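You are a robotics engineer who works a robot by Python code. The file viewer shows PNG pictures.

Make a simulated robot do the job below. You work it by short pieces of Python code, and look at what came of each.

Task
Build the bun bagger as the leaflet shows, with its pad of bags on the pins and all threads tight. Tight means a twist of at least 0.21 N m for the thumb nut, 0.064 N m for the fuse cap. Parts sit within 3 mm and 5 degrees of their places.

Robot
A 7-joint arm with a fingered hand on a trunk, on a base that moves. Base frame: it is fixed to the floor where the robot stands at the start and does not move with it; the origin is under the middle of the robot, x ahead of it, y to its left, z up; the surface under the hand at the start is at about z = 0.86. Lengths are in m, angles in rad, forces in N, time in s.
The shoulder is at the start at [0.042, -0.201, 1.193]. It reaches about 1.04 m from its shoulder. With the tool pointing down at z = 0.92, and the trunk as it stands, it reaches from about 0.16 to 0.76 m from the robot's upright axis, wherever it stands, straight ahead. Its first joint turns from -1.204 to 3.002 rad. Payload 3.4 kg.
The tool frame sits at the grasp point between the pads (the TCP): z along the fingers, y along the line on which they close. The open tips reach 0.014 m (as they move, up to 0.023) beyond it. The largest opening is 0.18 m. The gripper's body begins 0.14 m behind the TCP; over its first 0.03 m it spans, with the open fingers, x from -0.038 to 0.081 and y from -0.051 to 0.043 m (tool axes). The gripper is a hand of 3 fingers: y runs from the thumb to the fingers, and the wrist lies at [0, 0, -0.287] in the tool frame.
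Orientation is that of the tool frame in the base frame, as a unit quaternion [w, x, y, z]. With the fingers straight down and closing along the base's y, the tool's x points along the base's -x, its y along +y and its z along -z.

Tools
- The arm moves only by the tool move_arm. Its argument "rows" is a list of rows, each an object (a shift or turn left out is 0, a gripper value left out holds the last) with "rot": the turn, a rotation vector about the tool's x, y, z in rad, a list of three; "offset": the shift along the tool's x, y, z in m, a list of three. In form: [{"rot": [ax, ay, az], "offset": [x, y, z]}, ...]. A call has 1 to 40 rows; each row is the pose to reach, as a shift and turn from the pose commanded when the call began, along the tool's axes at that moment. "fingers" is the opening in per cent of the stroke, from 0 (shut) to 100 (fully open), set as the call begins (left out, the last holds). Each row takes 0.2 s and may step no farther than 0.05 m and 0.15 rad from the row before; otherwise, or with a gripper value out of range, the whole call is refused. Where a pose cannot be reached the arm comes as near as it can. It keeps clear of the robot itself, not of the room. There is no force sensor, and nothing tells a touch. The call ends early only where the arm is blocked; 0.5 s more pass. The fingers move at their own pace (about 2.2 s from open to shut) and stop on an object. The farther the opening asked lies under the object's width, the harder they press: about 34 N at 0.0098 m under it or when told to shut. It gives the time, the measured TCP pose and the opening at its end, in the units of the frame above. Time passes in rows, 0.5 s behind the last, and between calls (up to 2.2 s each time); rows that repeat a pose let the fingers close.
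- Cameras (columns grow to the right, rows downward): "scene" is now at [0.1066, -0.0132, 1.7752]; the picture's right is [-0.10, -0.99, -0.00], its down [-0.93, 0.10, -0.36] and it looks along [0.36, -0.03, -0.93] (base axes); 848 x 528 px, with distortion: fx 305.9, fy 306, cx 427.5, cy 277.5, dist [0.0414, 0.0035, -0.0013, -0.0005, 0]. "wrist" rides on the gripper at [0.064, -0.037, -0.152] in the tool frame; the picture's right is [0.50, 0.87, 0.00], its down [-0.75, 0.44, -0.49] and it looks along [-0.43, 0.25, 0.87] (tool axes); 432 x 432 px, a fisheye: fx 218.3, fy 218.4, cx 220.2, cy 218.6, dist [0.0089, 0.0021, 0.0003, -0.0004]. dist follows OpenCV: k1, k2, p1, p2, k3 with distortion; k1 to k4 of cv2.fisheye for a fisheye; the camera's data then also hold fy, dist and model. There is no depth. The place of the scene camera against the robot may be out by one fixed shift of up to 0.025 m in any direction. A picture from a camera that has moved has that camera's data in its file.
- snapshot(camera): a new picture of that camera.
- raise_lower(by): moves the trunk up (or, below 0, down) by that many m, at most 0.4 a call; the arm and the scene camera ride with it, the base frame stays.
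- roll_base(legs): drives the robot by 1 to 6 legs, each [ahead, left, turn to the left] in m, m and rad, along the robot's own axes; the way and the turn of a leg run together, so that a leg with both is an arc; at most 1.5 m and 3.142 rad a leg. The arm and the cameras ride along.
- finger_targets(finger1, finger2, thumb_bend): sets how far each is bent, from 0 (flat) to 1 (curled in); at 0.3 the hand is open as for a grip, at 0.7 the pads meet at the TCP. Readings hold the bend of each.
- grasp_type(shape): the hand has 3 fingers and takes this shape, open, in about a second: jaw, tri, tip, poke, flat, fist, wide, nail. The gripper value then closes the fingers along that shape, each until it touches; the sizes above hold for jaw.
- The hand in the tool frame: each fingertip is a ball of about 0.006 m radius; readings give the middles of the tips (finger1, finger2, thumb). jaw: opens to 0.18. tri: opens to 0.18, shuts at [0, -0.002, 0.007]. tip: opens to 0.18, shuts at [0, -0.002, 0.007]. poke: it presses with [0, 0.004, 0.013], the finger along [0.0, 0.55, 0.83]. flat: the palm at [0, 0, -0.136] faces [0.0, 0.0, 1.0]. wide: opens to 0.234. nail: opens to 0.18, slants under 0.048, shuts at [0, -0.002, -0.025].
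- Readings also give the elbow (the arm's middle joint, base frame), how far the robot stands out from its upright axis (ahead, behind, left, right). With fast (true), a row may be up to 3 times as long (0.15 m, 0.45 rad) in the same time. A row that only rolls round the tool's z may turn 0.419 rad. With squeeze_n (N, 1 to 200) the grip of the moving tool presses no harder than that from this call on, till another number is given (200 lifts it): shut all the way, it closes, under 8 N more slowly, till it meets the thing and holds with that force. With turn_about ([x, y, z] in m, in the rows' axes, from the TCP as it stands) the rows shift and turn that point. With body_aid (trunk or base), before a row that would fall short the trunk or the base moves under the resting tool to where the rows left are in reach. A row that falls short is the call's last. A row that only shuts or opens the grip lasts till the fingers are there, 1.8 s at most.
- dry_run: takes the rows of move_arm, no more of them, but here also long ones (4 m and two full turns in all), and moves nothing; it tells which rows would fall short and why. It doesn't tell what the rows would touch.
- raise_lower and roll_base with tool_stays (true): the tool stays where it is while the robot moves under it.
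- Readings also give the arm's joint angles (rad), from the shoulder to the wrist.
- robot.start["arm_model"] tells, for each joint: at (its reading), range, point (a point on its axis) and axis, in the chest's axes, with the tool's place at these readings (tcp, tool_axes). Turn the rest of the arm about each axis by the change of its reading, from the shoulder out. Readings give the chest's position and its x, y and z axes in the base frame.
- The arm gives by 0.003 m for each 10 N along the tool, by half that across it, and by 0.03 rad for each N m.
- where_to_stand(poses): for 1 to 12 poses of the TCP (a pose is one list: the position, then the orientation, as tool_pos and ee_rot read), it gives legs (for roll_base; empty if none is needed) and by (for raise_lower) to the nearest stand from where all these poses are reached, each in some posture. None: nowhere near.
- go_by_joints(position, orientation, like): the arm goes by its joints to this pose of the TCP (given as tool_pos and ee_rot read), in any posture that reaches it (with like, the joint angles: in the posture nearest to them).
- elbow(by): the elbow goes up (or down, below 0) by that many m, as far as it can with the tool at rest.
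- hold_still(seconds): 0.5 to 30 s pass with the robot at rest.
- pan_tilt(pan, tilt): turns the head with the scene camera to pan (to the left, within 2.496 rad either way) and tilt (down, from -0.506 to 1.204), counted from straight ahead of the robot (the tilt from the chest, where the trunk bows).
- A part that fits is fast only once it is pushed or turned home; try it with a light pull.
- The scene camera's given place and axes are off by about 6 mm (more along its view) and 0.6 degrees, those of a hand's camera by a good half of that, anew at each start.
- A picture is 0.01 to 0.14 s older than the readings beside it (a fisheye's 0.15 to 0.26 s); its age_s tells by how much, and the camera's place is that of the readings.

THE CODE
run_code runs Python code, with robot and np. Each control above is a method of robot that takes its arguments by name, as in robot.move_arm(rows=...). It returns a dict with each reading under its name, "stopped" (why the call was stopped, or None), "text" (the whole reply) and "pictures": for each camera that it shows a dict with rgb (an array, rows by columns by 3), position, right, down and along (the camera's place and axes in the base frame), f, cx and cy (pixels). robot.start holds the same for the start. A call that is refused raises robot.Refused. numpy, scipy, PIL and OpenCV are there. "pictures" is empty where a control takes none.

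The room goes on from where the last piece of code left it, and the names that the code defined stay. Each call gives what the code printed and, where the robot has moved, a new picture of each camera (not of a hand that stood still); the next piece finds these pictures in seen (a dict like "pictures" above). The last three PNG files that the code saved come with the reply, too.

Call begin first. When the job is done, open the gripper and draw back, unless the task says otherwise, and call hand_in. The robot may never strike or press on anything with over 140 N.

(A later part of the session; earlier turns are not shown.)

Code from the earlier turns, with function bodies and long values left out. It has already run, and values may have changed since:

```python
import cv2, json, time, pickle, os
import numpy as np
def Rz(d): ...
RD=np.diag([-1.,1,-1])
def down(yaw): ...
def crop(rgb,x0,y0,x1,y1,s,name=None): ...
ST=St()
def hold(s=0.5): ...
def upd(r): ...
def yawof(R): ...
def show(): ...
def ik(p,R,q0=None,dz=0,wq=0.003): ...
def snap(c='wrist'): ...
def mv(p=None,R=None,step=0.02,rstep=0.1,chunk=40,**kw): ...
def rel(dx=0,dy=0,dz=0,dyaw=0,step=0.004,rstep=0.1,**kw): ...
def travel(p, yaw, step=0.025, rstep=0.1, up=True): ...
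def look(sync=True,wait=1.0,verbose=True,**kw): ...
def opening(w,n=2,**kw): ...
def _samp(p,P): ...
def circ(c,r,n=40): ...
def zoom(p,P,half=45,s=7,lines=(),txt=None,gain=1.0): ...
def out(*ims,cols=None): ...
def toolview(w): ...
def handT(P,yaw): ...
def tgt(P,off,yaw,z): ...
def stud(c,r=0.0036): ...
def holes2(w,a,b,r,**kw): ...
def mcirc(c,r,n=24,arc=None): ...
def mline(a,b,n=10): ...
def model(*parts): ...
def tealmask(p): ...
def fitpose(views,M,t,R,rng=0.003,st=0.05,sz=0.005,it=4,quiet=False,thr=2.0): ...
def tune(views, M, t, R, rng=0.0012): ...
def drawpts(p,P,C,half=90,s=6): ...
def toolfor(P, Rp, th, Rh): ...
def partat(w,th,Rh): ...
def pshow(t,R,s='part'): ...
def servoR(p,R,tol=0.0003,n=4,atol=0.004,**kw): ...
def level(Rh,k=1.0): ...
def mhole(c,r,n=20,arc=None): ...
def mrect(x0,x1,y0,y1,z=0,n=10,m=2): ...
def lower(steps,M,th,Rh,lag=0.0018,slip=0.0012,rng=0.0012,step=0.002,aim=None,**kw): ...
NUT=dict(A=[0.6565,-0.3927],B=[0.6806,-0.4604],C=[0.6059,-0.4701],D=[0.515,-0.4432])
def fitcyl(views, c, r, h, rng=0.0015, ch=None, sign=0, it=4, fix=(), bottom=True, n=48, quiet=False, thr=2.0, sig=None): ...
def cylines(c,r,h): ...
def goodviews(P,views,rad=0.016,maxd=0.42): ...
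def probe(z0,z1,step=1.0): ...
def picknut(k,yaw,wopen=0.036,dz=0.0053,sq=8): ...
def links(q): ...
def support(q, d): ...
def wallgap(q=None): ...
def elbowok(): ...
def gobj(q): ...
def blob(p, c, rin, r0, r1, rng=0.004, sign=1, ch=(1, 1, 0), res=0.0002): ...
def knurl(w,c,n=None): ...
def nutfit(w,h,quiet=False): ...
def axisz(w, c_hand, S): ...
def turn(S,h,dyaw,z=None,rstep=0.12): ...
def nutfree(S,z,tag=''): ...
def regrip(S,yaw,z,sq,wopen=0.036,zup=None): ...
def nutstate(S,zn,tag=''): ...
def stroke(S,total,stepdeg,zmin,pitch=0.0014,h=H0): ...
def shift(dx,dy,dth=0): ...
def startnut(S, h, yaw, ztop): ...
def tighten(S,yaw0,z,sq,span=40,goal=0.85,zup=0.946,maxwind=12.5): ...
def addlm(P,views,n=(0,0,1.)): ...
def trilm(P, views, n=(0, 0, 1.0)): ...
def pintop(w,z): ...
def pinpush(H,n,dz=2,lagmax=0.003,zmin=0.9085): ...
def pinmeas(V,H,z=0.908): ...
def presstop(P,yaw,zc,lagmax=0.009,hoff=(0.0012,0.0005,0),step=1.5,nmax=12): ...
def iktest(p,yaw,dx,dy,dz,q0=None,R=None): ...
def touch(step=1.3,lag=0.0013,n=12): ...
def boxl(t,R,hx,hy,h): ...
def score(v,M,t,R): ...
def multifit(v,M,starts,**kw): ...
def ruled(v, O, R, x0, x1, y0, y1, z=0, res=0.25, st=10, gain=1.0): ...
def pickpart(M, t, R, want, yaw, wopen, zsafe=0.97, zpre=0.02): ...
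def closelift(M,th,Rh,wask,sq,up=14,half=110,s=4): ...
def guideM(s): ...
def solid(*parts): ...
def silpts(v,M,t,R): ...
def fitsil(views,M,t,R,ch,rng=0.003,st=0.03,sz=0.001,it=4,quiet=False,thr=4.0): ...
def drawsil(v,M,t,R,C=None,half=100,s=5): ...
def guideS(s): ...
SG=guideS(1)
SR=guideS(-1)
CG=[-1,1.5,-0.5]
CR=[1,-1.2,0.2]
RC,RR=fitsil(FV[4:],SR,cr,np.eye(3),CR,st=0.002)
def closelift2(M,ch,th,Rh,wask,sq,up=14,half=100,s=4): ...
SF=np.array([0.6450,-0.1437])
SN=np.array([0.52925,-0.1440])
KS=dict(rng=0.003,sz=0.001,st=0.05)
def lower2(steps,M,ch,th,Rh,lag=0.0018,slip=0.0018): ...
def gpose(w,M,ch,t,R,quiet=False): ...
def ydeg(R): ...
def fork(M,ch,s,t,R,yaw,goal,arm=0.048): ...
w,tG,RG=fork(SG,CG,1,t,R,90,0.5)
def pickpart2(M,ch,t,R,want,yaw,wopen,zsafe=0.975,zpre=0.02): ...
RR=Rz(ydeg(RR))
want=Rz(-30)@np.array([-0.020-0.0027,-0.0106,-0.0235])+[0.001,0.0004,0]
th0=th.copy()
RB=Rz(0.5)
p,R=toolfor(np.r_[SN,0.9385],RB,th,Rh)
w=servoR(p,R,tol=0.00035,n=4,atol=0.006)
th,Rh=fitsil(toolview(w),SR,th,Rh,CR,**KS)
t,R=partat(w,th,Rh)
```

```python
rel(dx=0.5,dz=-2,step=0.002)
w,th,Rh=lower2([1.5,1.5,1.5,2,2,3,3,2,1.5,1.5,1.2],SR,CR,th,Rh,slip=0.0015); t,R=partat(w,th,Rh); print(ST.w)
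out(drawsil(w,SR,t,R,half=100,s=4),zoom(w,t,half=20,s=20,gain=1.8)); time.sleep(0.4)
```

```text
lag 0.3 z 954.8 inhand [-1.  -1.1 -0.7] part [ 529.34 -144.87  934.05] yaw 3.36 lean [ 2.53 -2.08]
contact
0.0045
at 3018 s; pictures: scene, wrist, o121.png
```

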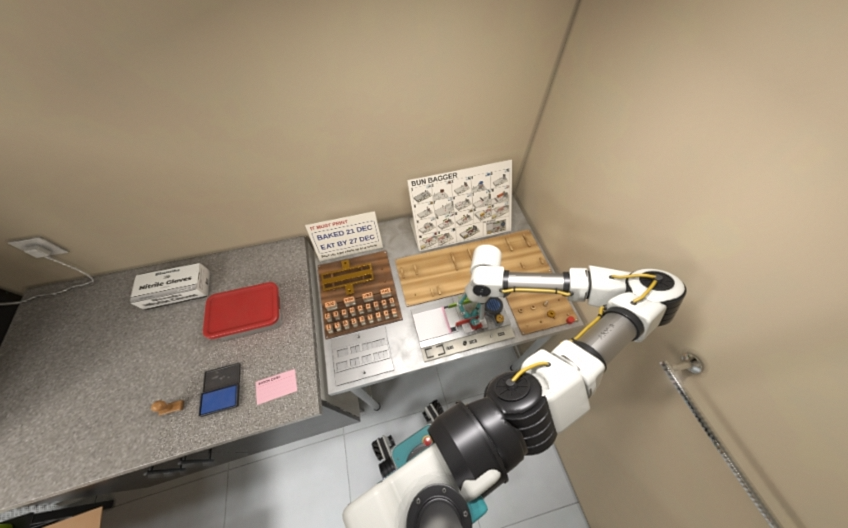

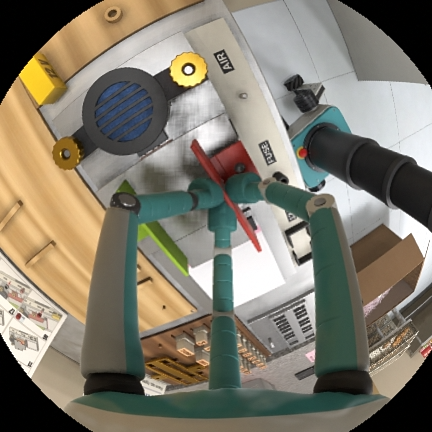

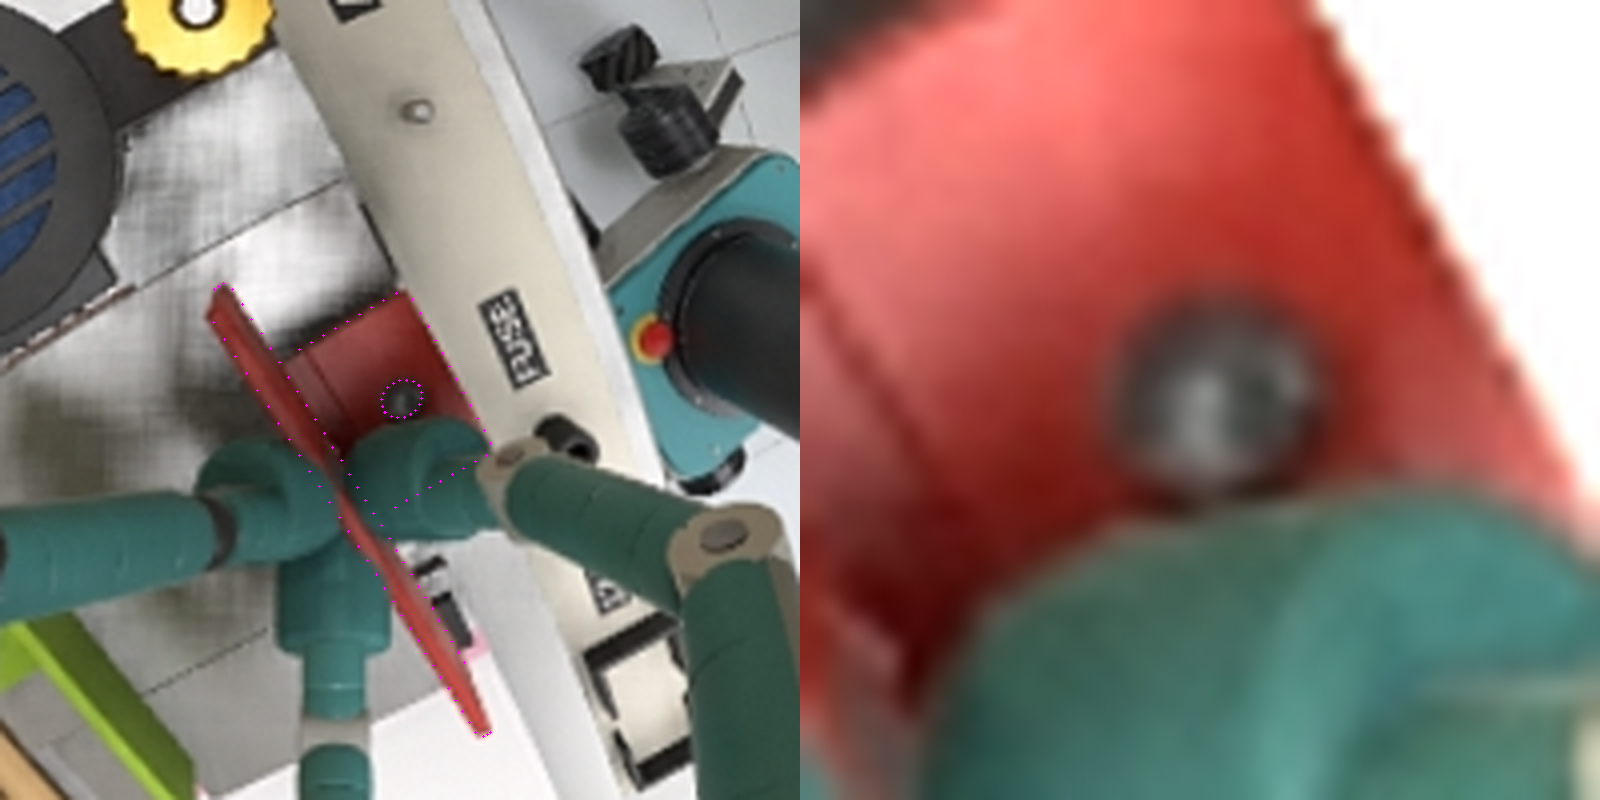

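```python
ims=[]
for k in range(2):
    rel(dz=-2.5,step=0.002); w=look(sync=False,verbose=False); t,R=partat(w,th,Rh); t,R=fitsil(w,SR,t,R,CR,rng=0.003,sz=0.004,st=0.15,it=6); print(ST.w,(w['tp']-ST.cp_)*1000)
    Rv=w['tR']@RD; th=Rv.T@(t-w['tp']); Rh=Rv.T@R
    ims+=[drawsil(w,SR,t,R,half=100,s=3),zoom(w,t,half=20,s=15,gain=1.8)]
out(*ims,cols=2); time.sleep(0.4)
```

```text
sil [ 529.54 -145.2   925.18] yaw 3.50 lean [ 0.18 -5.5 ] n 64 med 0.28 sd [2.85 0.43 0.12] [0.09 0.28 0.94]
0.0031 [0.7401 0.6991 0.6718]
sil [ 528.8  -144.44  919.59] yaw 3.42 lean [-0.97 -7.67] n 70 med 0.22 sd [0.65 0.33 0.11] [0.08 0.26 0.88]
0.0031 [0.4243 0.5825 2.789 ]
at 3022 s; pictures: scene, wrist, o122.png
```

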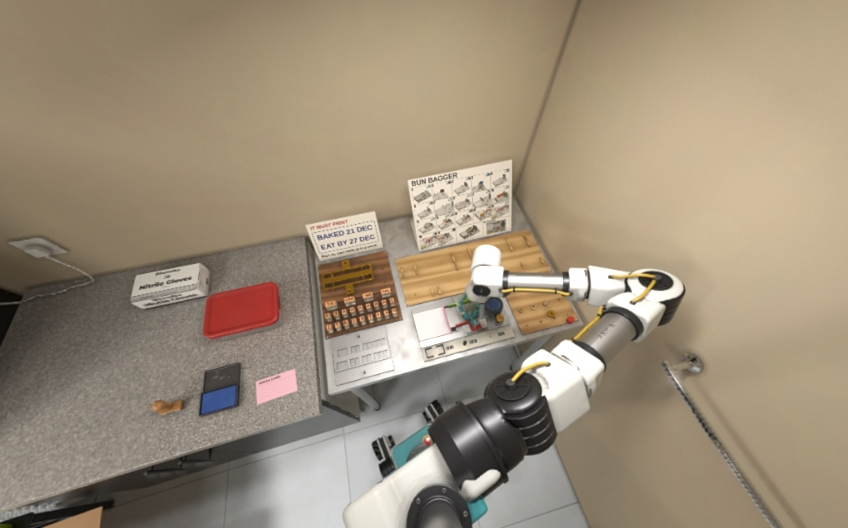

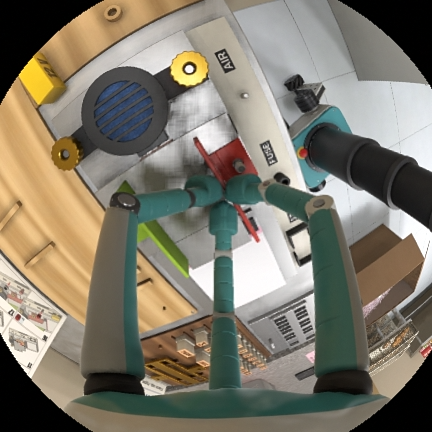

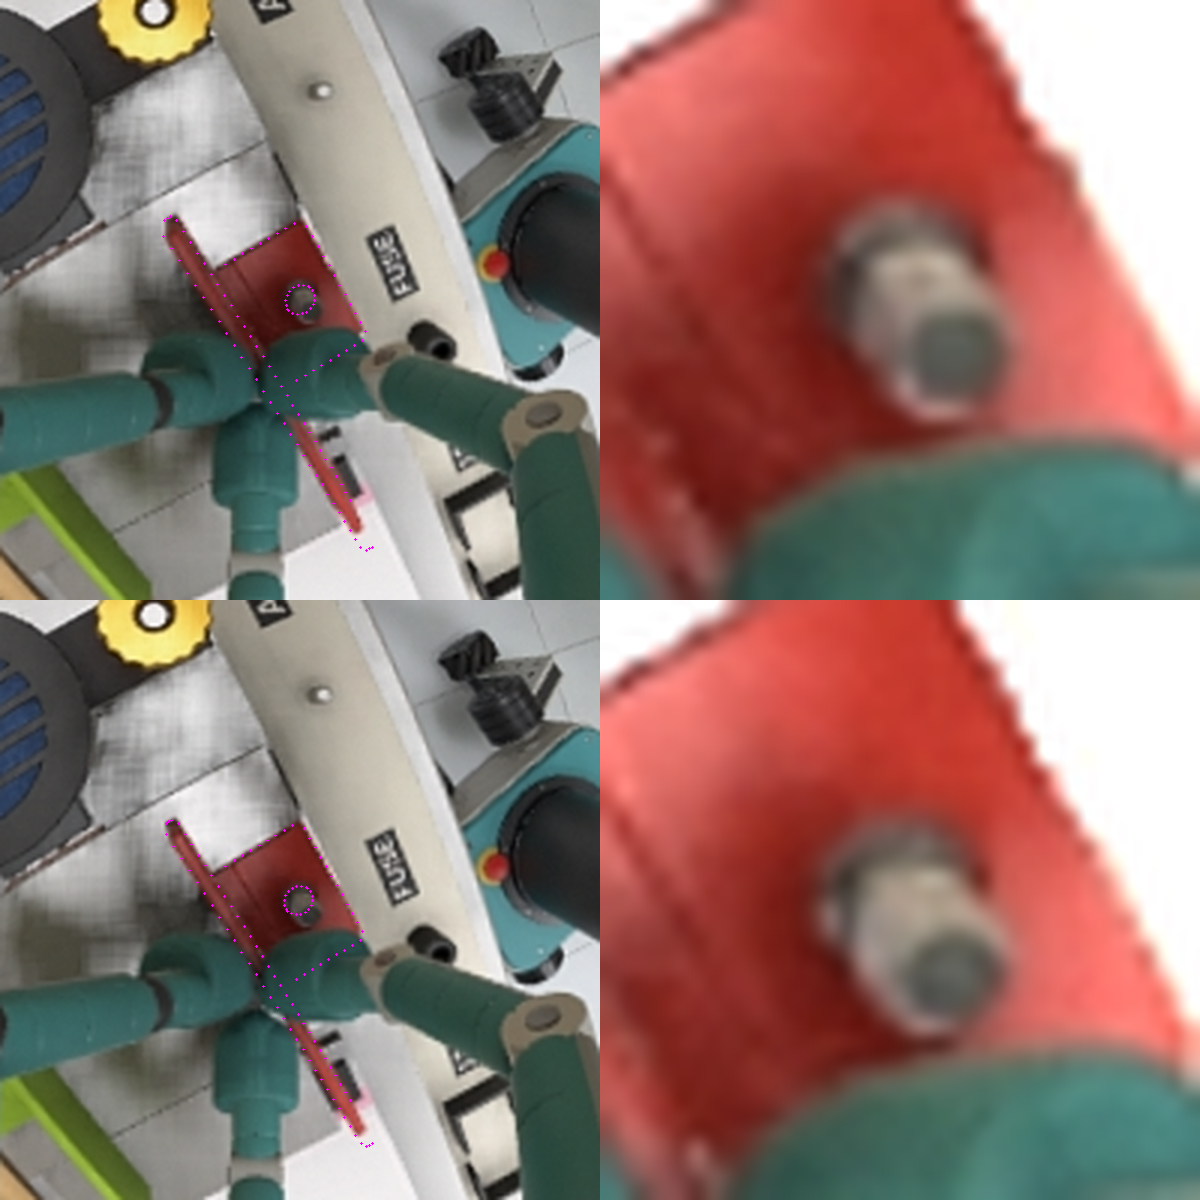

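```python
rel(dz=12,step=0.004); opening(0.022,n=1); ST.yaw=33; travel([0.552,-0.13,0.972],30,step=0.005); w=look()
t,R=gpose(w,SR,CR,np.r_[SN,0.918],Rz(3.4)); t,R=gpose(w,SR,CR,t,R)
out(drawsil(w,SR,t,R,half=100,s=4)); time.sleep(0.3)
```

```text
vis [ 552.62 -130.    971.27] yaw 30.32 tilt [-6.6 -0.8] n 10 | vis-cmd [ 0.62  0.   -0.73] vis-cam [-0.2  1.8  0.8] w 0.0216
sil [ 528.32 -144.36  917.9 ] yaw 3.45 lean [-0.08 -0.  ] n 84 med 0.24 sd [0.11 0.11 0.11] [0.07 0.12 0.26]
sil [ 528.32 -144.43  917.94] yaw 3.47 lean [-0.07 -0.  ] n 83 med 0.26 sd [0.11 0.11 0.11] [0.07 0.13 0.26]
at 3026 s; pictures: scene, wrist, o123.png
```

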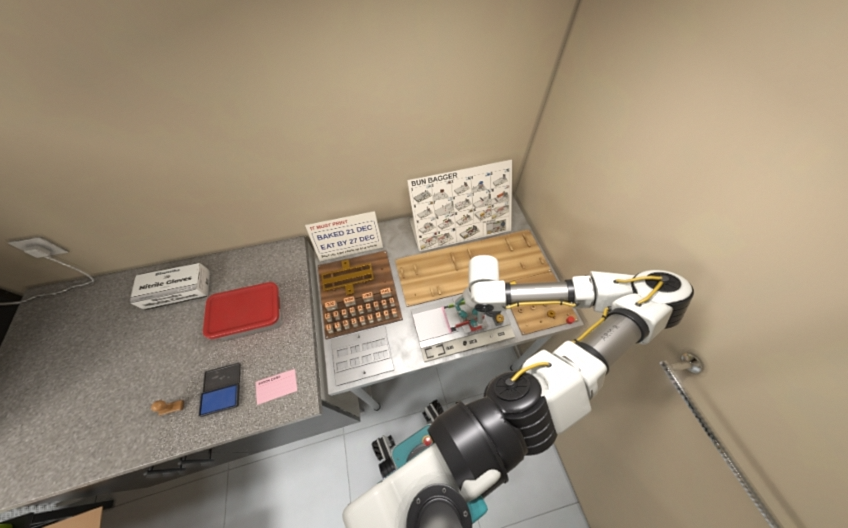

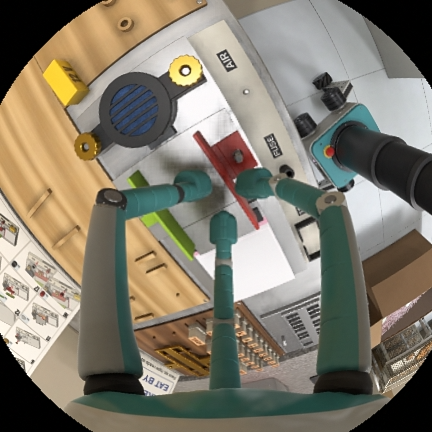

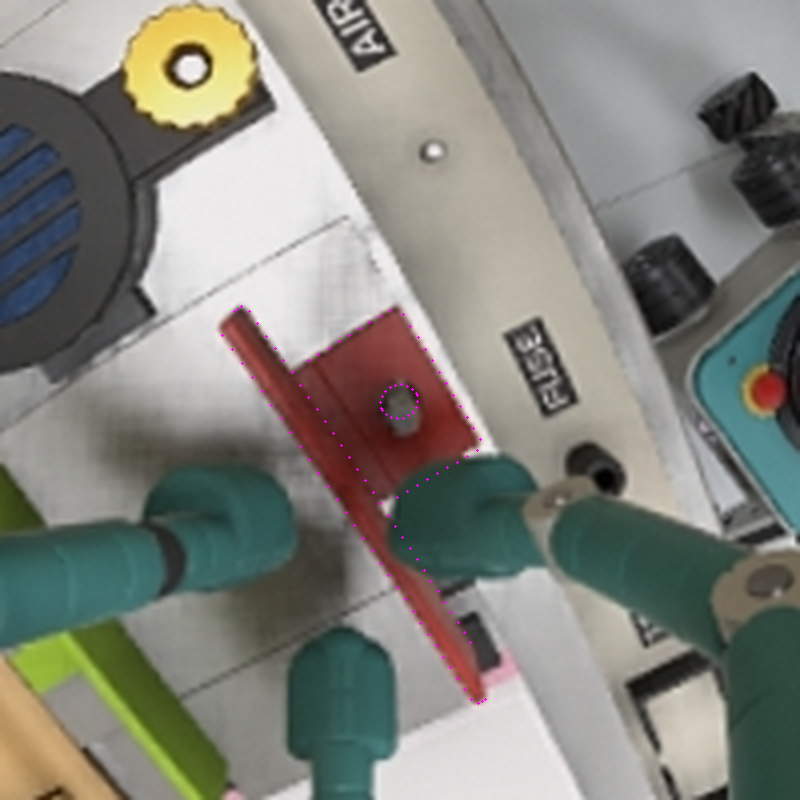

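```python
w,tR,RR_=fork(SR,CR,-1,t,R,30,0.5)
opening(0.13,n=2); V=[]
for p,y in (([0.587,-0.13,0.975],60),([0.60,-0.14,0.975],-30),([0.587,-0.14,0.975],-120),([0.575,-0.14,0.975],-200)):
    travel(p,y); V.append(look())
tG,RG=fitsil(V,SG,tG,RG,CG,sz=0.003); tR,RR_=fitsil(V,SR,tR,RR_,CR,sz=0.003)
for S in (SF,SN): fitcyl(V,[S[0],S[1],0.929],0.0038,0.011,fix='r')
out(*[zoom(v,np.r_[S,0.925],half=22,s=8,gain=1.2,lines=L) for S in (SF,SN) for L in ([],cylines(np.r_[S,0.929],0.0038,0.0113)) for v in V],cols=4); time.sleep(0.4)
```

```text
servo 2 err [ 0.61 -0.02 -0.06] ang [ 1.7 -0.2  0.3] n 10
sil [ 528.37 -144.03  917.93] yaw 3.34 lean [-0.1  -0.01] n 83 med 0.24 sd [0.11 0.11 0.14] [0.06 0.07 0.23]
sil [ 528.33 -143.68  918.1 ] yaw 0.72 lean [-0.08 -0.01] n 83 med 0.15 sd [0.11 0.11 0.14] [0.06 0.07 0.22]
sil [ 528.42 -144.14  918.19] yaw 0.71 lean [-0.04  0.01] n 102 med 0.25 sd [0.11 0.11 0.11] [0.07 0.08 0.25]
vis [ 586.26 -130.64  974.55] yaw 59.79 tilt [-2.5  0.8] n 19 | vis-cmd [-0.74 -0.64 -0.45] vis-cam [0.3 1.1 0.5] w 0.1303
vis [ 600.51 -138.92  974.85] yaw -29.83 tilt [-2.1  8.5] n 21 | vis-cmd [ 0.51  1.08 -0.15] vis-cam [0.5 1.  0.4] w 0.1303
vis [ 587.6  -140.32  976.04] yaw -119.94 tilt [ 2.4 -4.4] n 13 | vis-cmd [ 0.6  -0.32  1.04] vis-cam [-0.8  0.7  1.1] w 0.1303
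vis [ 575.31 -140.9   974.7 ] yaw 159.95 tilt [-1.2 -3.5] n 19 | vis-cmd [ 0.31 -0.9  -0.3 ] vis-cam [-0.5  0.8  0.5] w 0.1303
sil [ 644.07 -143.4   918.85] yaw 0.62 lean [-0.59 -0.81] n 398 med 0.29 sd [0.24 0.13 0.07] [0.05 0.05 0.13]
sil [ 528.23 -144.2   918.37] yaw 0.55 lean [-0.87 -0.83] n 359 med 0.27 sd [0.26 0.13 0.08] [0.05 0.05 0.12]
cyl [ 645.18 -144.1   929.36] d 7.60 h 13.84 n 169 med 0.31 sd [0.09 0.06 0.23 0.01 0.32]
cyl [ 528.55 -144.27  929.21] d 7.59 h 13.24 n 176 med 0.21 sd [0.07 0.06 0.2  0.01 0.28]
at 3070 s; pictures: scene, wrist, o124.png
```

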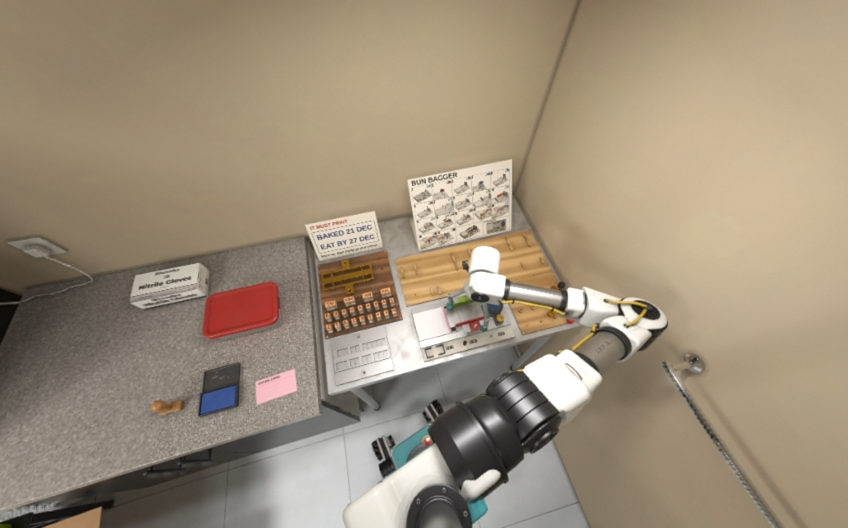

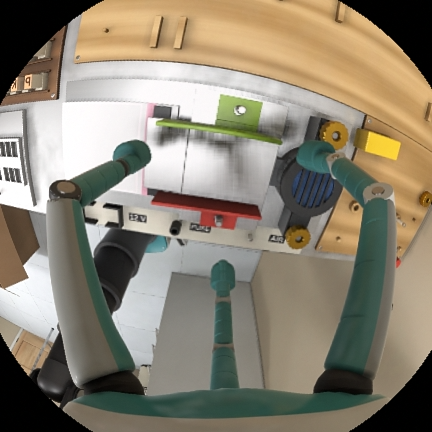

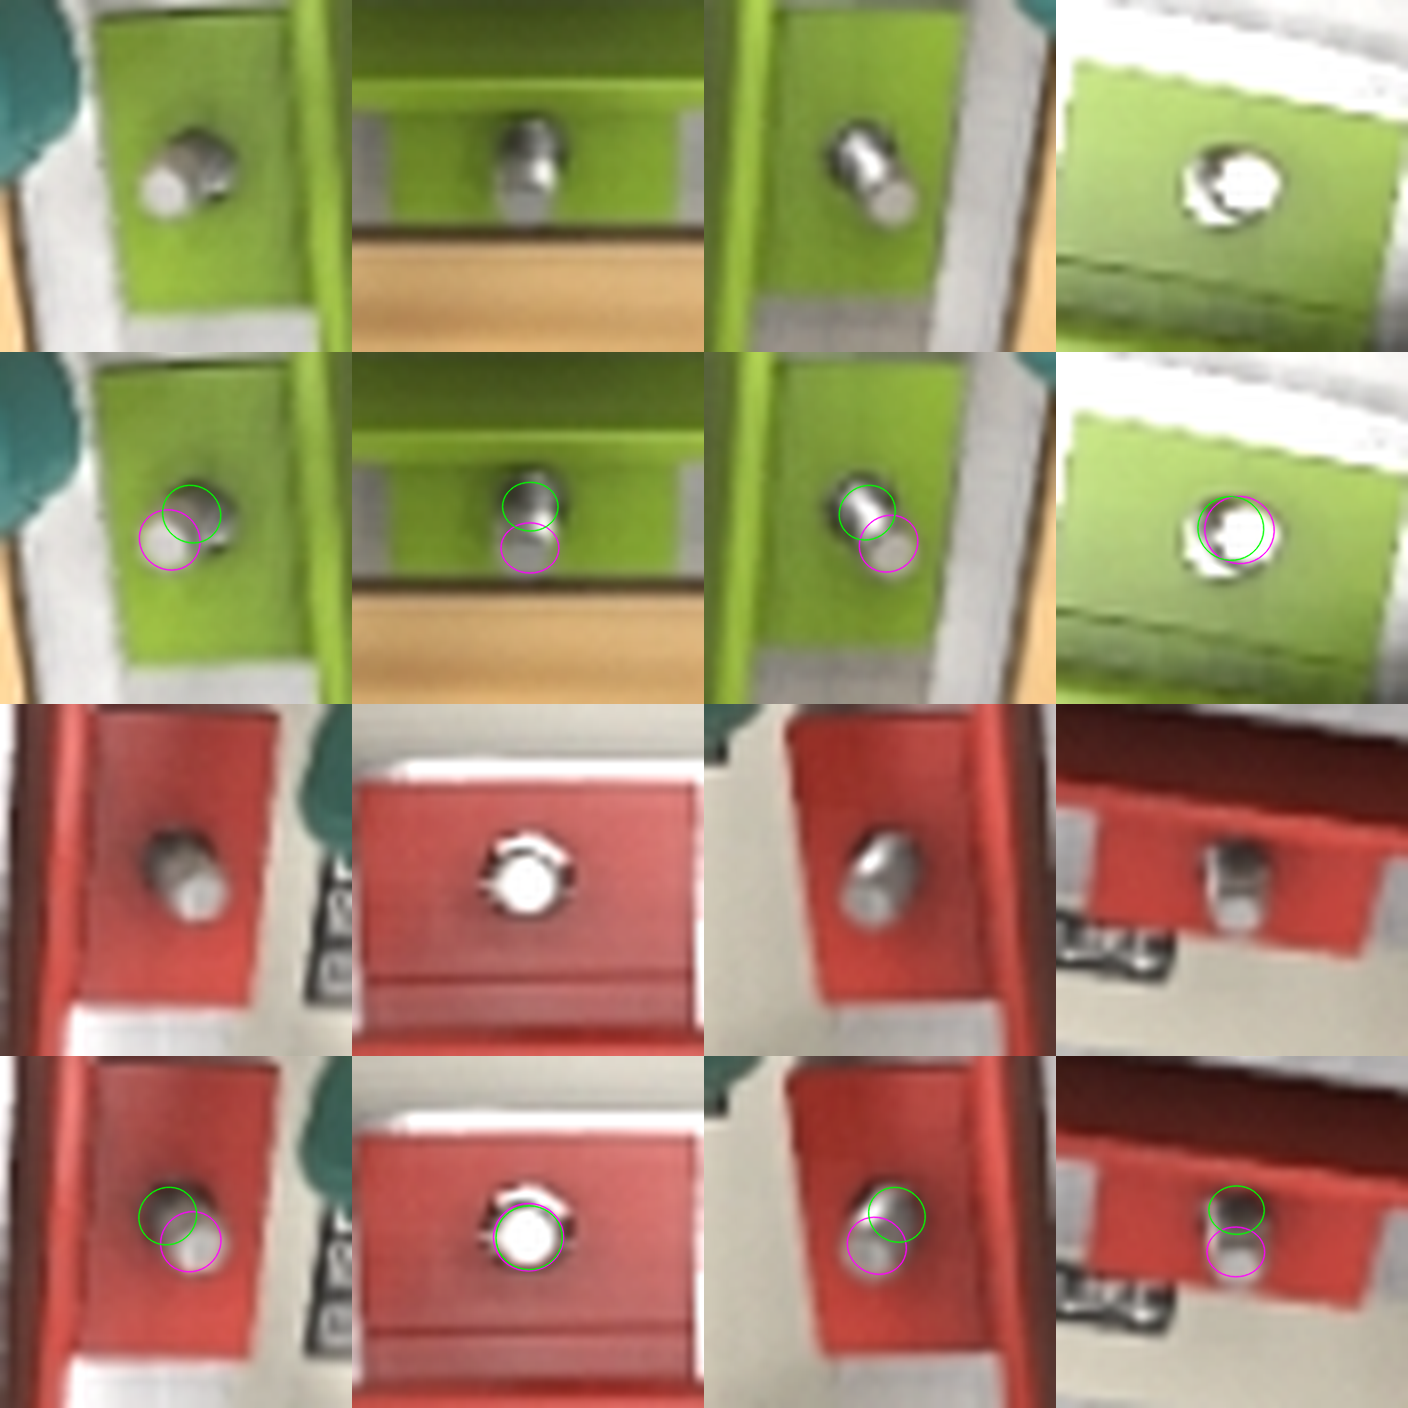

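```python
travel([0.66,-0.14,1.02],-60); ims=[]
for sh in ('tip','tri'):
    upd(robot.grasp_type(shape=sh))
    for wd in (0.06,0.027):
        opening(wd,n=1,squeeze_n=10); hold(0.6); print(sh,wd,ST.w,(ST.tips*1000).round(1).tolist()); ims.append(crop(snap(),36,100,396,400,1.2))
upd(robot.grasp_type(shape='jaw')); opening(0.027,n=2); hold(0.5); ims.append(crop(snap(),36,100,396,400,1.2))
print([k for k in ST.r.keys()]); print({k:v for k,v in ST.r.items() if 'bend' in k or 'finger' in k})
for b in (0.6,0.5,0.4,0.3,0.15,0.0):
    upd(robot.finger_targets(thumb_bend=b)); hold(0.5); print('thumb',b,(ST.tips*1000).round(1).tolist())
    if b in (0.5,0.3,0.0): ims.append(crop(snap(),36,100,396,400,1.2))
out(*ims,cols=4); time.sleep(0.4)
```

```text
tip 0.06 0.0598 [[31.6, 17.9, 7.6], [-30.9, 18.1, 7.0], [0.3, -35.7, 6.9]]
tip 0.027 0.0263 [[16.6, 10.3, 7.4], [-16.6, 10.3, 7.7], [0.5, -19.7, 6.5]]
tri 0.06 0.0594 [[31.7, 18.1, 6.7], [-31.9, 18.9, 7.8], [0.3, -36.2, 7.4]]
tri 0.027 0.0264 [[17.1, 9.8, 7.3], [-16.2, 9.3, 7.4], [0.1, -19.9, 7.2]]
['stopped', 'text', 'clock', 'tool_pos', 'ee_rot', 'width', 'shape', 'bend', 'fingertips', 'joint angles', 'elbow', 'trunk travel left (down, up)', 'robot x, y, heading', 'stands out', 'chest position', 'chest axes', 'head pan, tilt', 'pictures']
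{'bend': [0.64, 0.64, 0.64], 'fingertips': [[0.0174, 0.0107, 0.0075], [-0.0171, 0.0092, 0.0067], [0.0002, -0.0201, 0.0068]]}
thumb 0.6 [[17.4, 10.7, 7.5], [-17.1, 9.2, 6.7], [0.1, -29.2, 7.2]]
thumb 0.5 [[17.4, 10.7, 7.5], [-17.1, 9.2, 6.7], [0.4, -50.5, 6.7]]
thumb 0.4 [[17.4, 10.7, 7.5], [-17.1, 9.2, 6.7], [-0.1, -73.9, 8.5]]
thumb 0.3 [[17.4, 10.7, 7.5], [-17.1, 9.2, 6.7], [0.0, -95.1, 8.7]]
thumb 0.15 [[17.4, 10.7, 7.5], [-17.1, 9.2, 6.7], [0.2, -118.3, -2.9]]
thumb 0.0 [[17.4, 10.7, 7.5], [-17.1, 9.2, 6.7], [-0.2, -136.3, -15.2]]
at 3106 s; pictures: scene, wrist, o125.png
```

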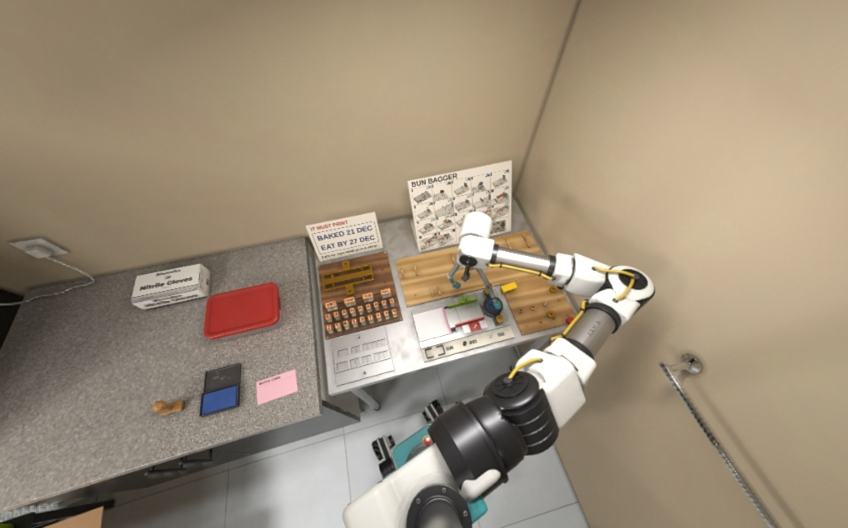

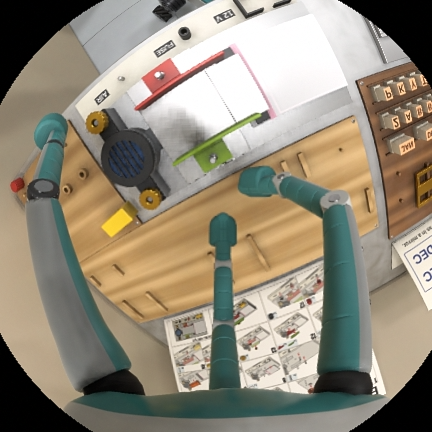

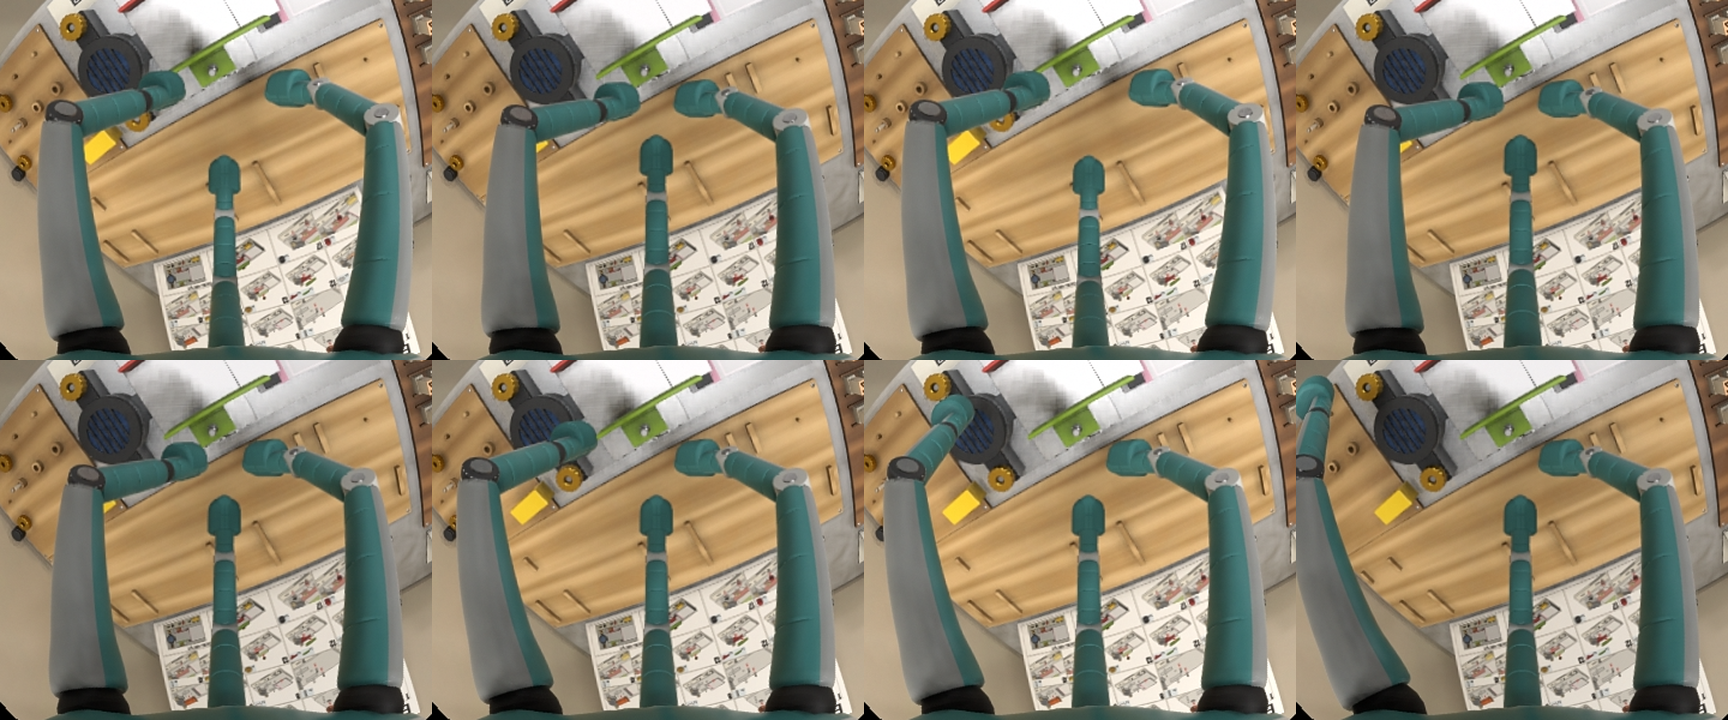

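```python
upd(robot.finger_targets(finger1=0.6,finger2=0.6,thumb_bend=0.6)); hold(0.5); ims=[]
for b in (0.7,0.8,0.9,1.0):
    upd(robot.finger_targets(thumb_bend=b)); hold(0.5); print('thumb',b,ST.r['bend'],(ST.tips*1000).round(1).tolist()); ims.append(crop(snap(),36,100,396,400,1.2))
upd(robot.finger_targets(thumb_bend=0.6)); hold(0.5); upd(robot.grasp_type(shape='jaw')); opening(0.036,n=2,squeeze_n=8)
out(*ims,cols=4); time.sleep(0.3)
print(NUT); NUT['D']=np.array([0.5145,-0.4434,0.8811])
travel([0.56,-0.30,1.0],-30); travel([0.52,-0.42,0.98],-30); print(wallgap()); w=look()
q,e=ik(np.array([0.5145,-0.4434,0.886]),down(-30)); print(wallgap(q),q)
out(zoom(w,NUT['D'],half=100,s=5)); time.sleep(0.4)
```

```text
thumb 0.7 [0.6, 0.6, 0.31] [[25.4, 14.9, 7.8], [-24.5, 15.0, 7.9], [-0.4, -37.6, 19.8]]
thumb 0.8 [0.6, 0.6, 0.7] [[25.4, 14.9, 7.8], [-24.5, 15.0, 7.9], [0.9, 0.3, 9.4]]
thumb 0.9 [0.6, 0.6, 0.78] [[25.4, 14.9, 7.8], [-24.5, 15.0, 7.9], [-0.5, 29.1, -7.1]]
thumb 1.0 [0.6, 0.6, 0.99] [[25.4, 14.9, 7.8], [-24.5, 15.0, 7.9], [-0.1, 53.4, -35.6]]
{'A': array([ 0.6563, -0.3929,  0.8813]), 'B': array([ 0.6808, -0.4613,  0.8809]), 'C': array([ 0.6073, -0.5008,  0.8807]), 'D': array([ 0.5137, -0.4441,  0.8809])}
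(np.float64(0.056229878060637284), 'elbow')
vis [ 517.47 -417.83  979.09] yaw -30.14 tilt [6.4 2.5] n 12 | vis-cmd [-2.53  2.17 -0.91] vis-cam [-0.8  2.2  0.8] w 0.0371
(np.float64(0.047706327201437526), 'elbow') [ 0.6362  1.9036 -1.4976  1.9558  1.528  -0.7066 -0.6853]
at 3127 s; pictures: scene, wrist, o126.png, o127.png
```

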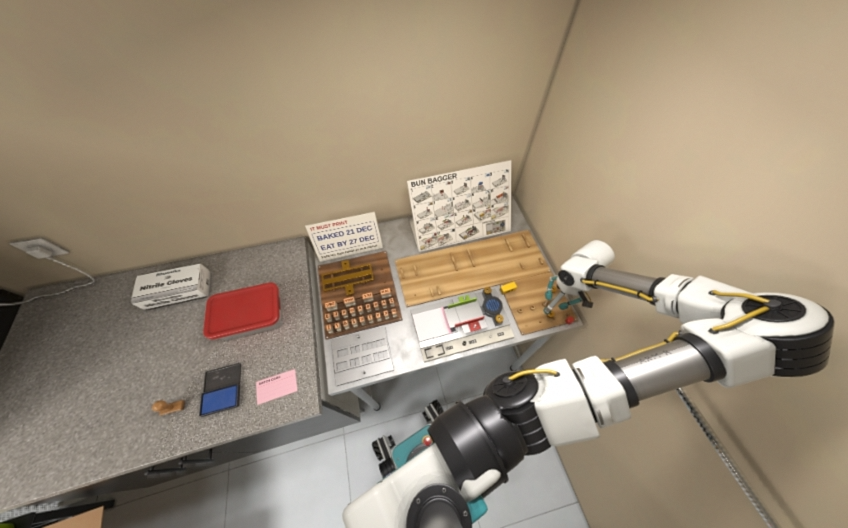

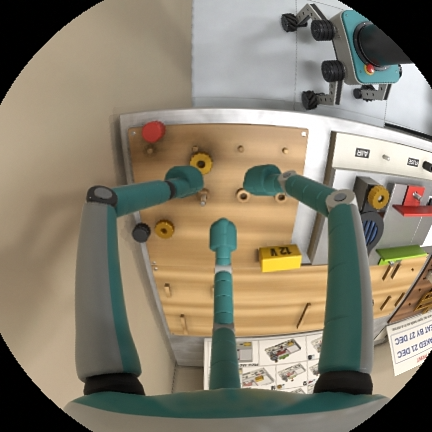

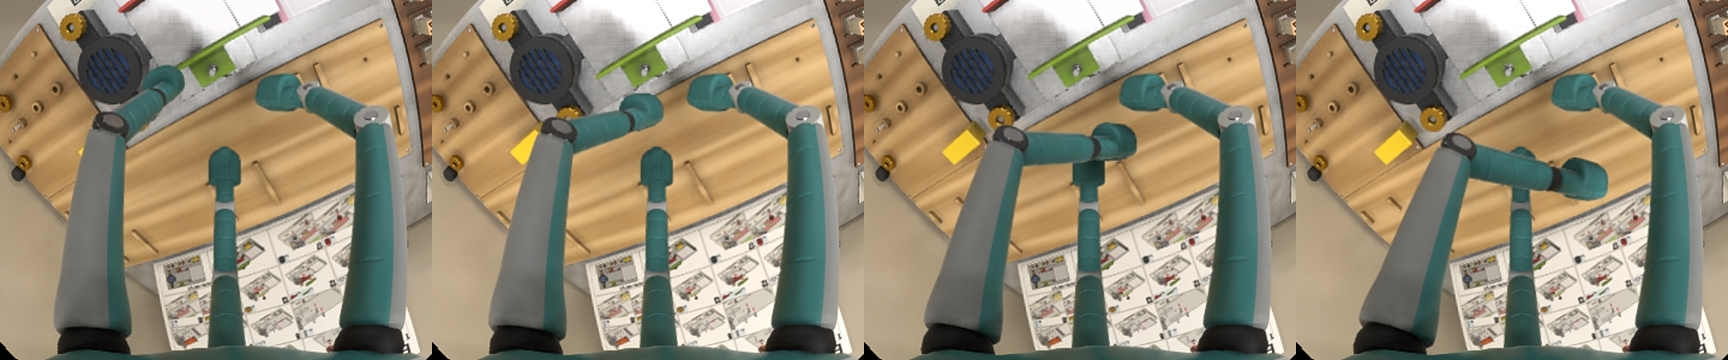

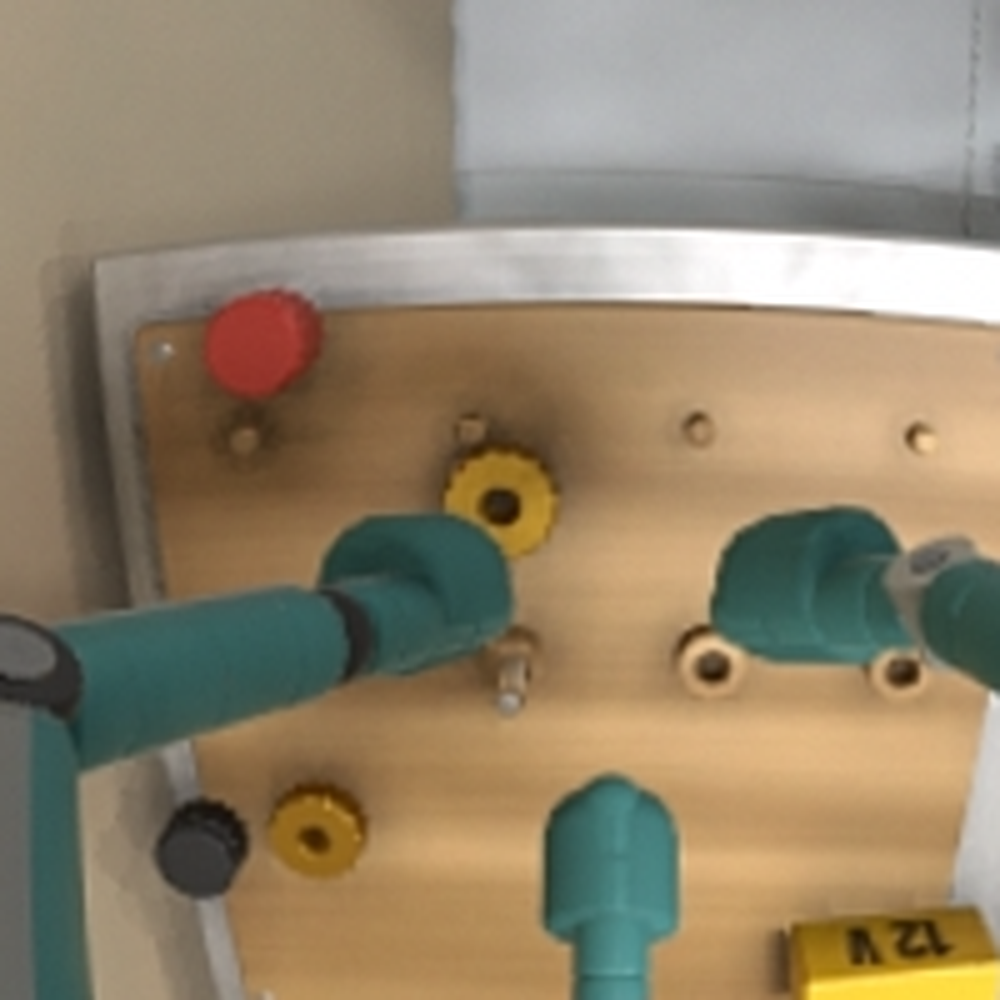

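```python
w,h=picknut('D',15,dz=0.0048); print(h*1000,ST.w,wallgap())
out(zoom(toolview(w),[0,0,-0.005],half=50,s=7,lines=[circ(h,0.0135),circ(h,0.0049)])); time.sleep(0.4)
```

```text
vis [ 514.85 -443.64  935.02] yaw 15.03 tilt [-10.5  -3.3] n 2 | vis-cmd [ 0.35 -0.24  0.02] vis-cam [0.2 1.3 0.4] w 0.0371
vis [ 514.24 -445.42  911.62] yaw 15.04 tilt [-11.7  -2.2] n 4 | vis-cmd [-0.26 -2.02  1.62] vis-cam [1.1 0.  2. ] w 0.0371
nut at [ 0.5151 -0.4444  0.8811]
servo 2 err [ 0.75  1.49 -1.29] ang [-1.8  6.7 -1.3] n 2
vis [ 515.64 -445.52  886.53] yaw 15.11 tilt [6.8 1.6] n 4 | vis-cmd [ 0.54 -1.12  0.63] vis-cam [0.  2.3 1.2] w 0.0371
vis [ 516.22 -444.31  886.11] yaw 15.10 tilt [7.4 2.2] n 3 | vis-cmd [1.12 0.09 0.21] vis-cam [0.2 0.3 0.5] w 0.0371
0.025
vis [ 515.42 -444.14  900.06] yaw 15.06 tilt [6.4 2.6] n 3 | vis-cmd [-0.8   0.17 -1.05] vis-cam [-0.3  1.8  0.2] w 0.025
nut blob [1.6 0.8] rim [1.57 0.61] 26.1 hole [1.57 0.69] 10.1
[ 1.5735  0.6909 -5.0144] 0.025 (np.float64(0.033524117314311375), 'cam')
at 3146 s; pictures: scene, wrist, o128.png
```

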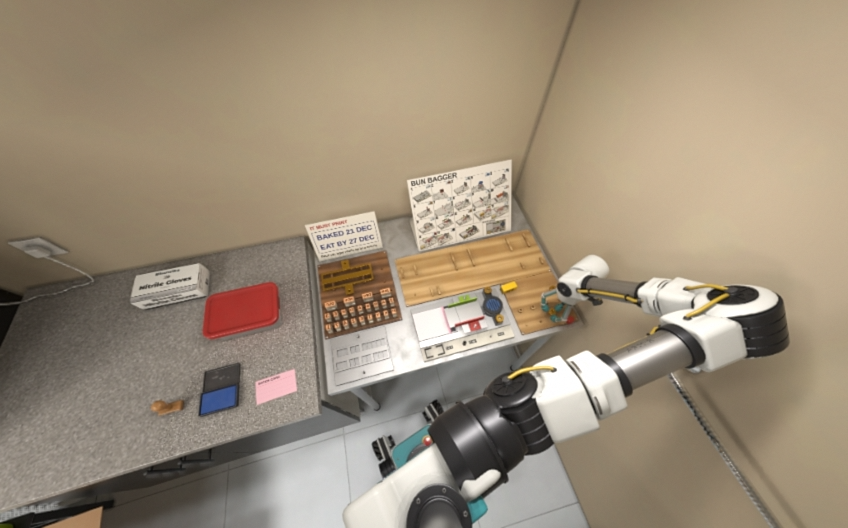

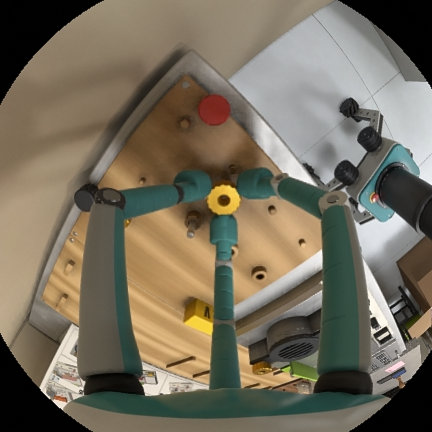

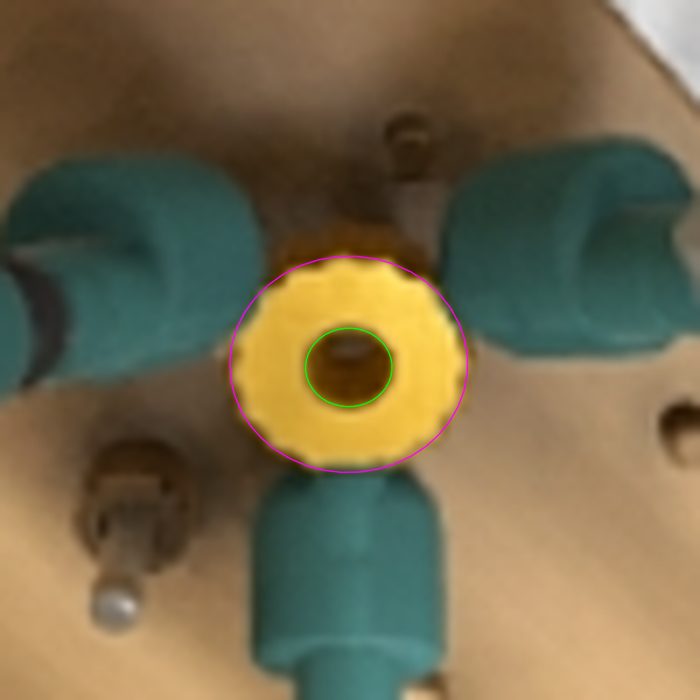

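```python
import inspect,os,re
print(sorted(os.listdir('/workdir'))[:80])
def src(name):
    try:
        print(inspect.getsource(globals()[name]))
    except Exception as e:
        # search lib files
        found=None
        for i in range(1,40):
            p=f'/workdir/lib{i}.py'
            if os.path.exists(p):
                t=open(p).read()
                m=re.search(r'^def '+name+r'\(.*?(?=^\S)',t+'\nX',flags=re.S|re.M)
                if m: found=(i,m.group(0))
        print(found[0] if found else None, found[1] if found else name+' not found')
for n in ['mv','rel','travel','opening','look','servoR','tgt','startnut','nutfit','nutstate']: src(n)
```

```text
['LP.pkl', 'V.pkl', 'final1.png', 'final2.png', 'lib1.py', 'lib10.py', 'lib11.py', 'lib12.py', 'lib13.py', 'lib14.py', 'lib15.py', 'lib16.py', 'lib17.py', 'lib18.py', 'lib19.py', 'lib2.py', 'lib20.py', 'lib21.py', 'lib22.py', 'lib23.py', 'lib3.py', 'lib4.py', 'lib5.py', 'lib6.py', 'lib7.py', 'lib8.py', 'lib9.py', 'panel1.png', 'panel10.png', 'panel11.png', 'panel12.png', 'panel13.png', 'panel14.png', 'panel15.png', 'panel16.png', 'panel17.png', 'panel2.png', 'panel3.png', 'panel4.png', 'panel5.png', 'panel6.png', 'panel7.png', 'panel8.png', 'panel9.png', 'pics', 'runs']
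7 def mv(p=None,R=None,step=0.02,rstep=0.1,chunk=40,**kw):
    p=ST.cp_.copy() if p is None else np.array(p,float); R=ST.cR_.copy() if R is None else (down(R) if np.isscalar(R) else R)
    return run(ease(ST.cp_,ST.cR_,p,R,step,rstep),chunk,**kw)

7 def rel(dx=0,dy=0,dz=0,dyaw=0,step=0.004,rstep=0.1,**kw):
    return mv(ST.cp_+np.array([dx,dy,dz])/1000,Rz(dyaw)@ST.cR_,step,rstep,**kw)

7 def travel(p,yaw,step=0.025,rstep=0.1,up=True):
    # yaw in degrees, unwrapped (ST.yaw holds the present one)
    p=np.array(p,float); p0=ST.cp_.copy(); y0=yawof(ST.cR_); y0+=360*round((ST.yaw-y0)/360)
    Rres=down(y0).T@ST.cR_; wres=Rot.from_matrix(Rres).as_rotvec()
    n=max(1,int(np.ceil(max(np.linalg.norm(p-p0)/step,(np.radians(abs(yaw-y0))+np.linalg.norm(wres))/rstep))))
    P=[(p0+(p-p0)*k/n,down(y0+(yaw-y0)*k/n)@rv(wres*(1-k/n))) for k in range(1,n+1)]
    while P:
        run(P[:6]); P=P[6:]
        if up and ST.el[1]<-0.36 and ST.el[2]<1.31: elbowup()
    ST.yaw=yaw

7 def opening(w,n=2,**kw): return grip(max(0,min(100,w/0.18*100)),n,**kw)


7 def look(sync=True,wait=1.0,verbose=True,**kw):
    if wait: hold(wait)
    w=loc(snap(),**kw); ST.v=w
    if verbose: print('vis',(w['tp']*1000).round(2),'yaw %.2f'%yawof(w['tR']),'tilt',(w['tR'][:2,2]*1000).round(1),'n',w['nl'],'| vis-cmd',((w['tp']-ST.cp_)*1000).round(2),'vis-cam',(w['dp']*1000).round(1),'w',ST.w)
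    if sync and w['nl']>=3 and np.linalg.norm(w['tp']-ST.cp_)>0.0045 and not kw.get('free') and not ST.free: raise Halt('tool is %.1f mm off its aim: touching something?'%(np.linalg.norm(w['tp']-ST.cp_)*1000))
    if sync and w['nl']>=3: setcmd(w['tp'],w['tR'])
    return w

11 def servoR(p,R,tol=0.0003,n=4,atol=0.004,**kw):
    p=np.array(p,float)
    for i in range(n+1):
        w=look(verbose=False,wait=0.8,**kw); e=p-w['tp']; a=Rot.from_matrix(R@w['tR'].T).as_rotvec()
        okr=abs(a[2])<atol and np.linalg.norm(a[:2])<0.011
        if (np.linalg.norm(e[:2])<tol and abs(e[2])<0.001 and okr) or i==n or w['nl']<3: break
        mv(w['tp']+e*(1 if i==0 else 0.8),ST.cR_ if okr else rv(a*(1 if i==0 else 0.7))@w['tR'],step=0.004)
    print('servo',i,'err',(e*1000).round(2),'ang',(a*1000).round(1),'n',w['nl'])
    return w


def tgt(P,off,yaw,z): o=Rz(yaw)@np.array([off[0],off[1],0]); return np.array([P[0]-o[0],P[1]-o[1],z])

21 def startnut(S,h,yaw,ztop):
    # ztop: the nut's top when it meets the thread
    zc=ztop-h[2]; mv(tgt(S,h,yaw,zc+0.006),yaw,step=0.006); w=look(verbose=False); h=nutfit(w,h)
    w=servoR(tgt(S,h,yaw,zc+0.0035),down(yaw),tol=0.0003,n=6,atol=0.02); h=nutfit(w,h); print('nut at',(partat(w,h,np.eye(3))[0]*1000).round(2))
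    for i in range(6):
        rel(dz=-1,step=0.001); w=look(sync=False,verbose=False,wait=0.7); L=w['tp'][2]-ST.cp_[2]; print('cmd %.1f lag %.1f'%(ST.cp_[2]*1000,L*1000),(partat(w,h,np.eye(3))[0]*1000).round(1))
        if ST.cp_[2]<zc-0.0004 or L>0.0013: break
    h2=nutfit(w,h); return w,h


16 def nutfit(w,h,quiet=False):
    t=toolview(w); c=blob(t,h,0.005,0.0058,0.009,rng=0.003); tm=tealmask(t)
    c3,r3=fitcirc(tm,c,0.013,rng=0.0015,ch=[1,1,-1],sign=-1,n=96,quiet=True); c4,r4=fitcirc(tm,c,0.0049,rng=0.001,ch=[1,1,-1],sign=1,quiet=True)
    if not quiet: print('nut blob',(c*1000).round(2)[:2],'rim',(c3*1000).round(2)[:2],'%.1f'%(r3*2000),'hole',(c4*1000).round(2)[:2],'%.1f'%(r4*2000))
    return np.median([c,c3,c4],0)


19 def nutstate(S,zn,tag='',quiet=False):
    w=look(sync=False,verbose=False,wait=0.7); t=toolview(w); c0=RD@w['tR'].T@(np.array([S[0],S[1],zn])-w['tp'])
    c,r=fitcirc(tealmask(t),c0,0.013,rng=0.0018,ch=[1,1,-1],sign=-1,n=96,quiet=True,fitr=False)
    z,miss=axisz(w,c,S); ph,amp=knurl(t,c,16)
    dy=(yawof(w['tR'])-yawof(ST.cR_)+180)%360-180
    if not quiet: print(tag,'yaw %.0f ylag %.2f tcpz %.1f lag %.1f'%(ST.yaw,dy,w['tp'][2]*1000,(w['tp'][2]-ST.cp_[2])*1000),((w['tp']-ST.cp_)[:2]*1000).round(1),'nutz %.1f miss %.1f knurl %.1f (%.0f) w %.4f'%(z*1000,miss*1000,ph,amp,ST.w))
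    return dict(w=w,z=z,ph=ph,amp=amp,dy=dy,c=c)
at 3146 s; pictures: none, as the robot has not moved
```

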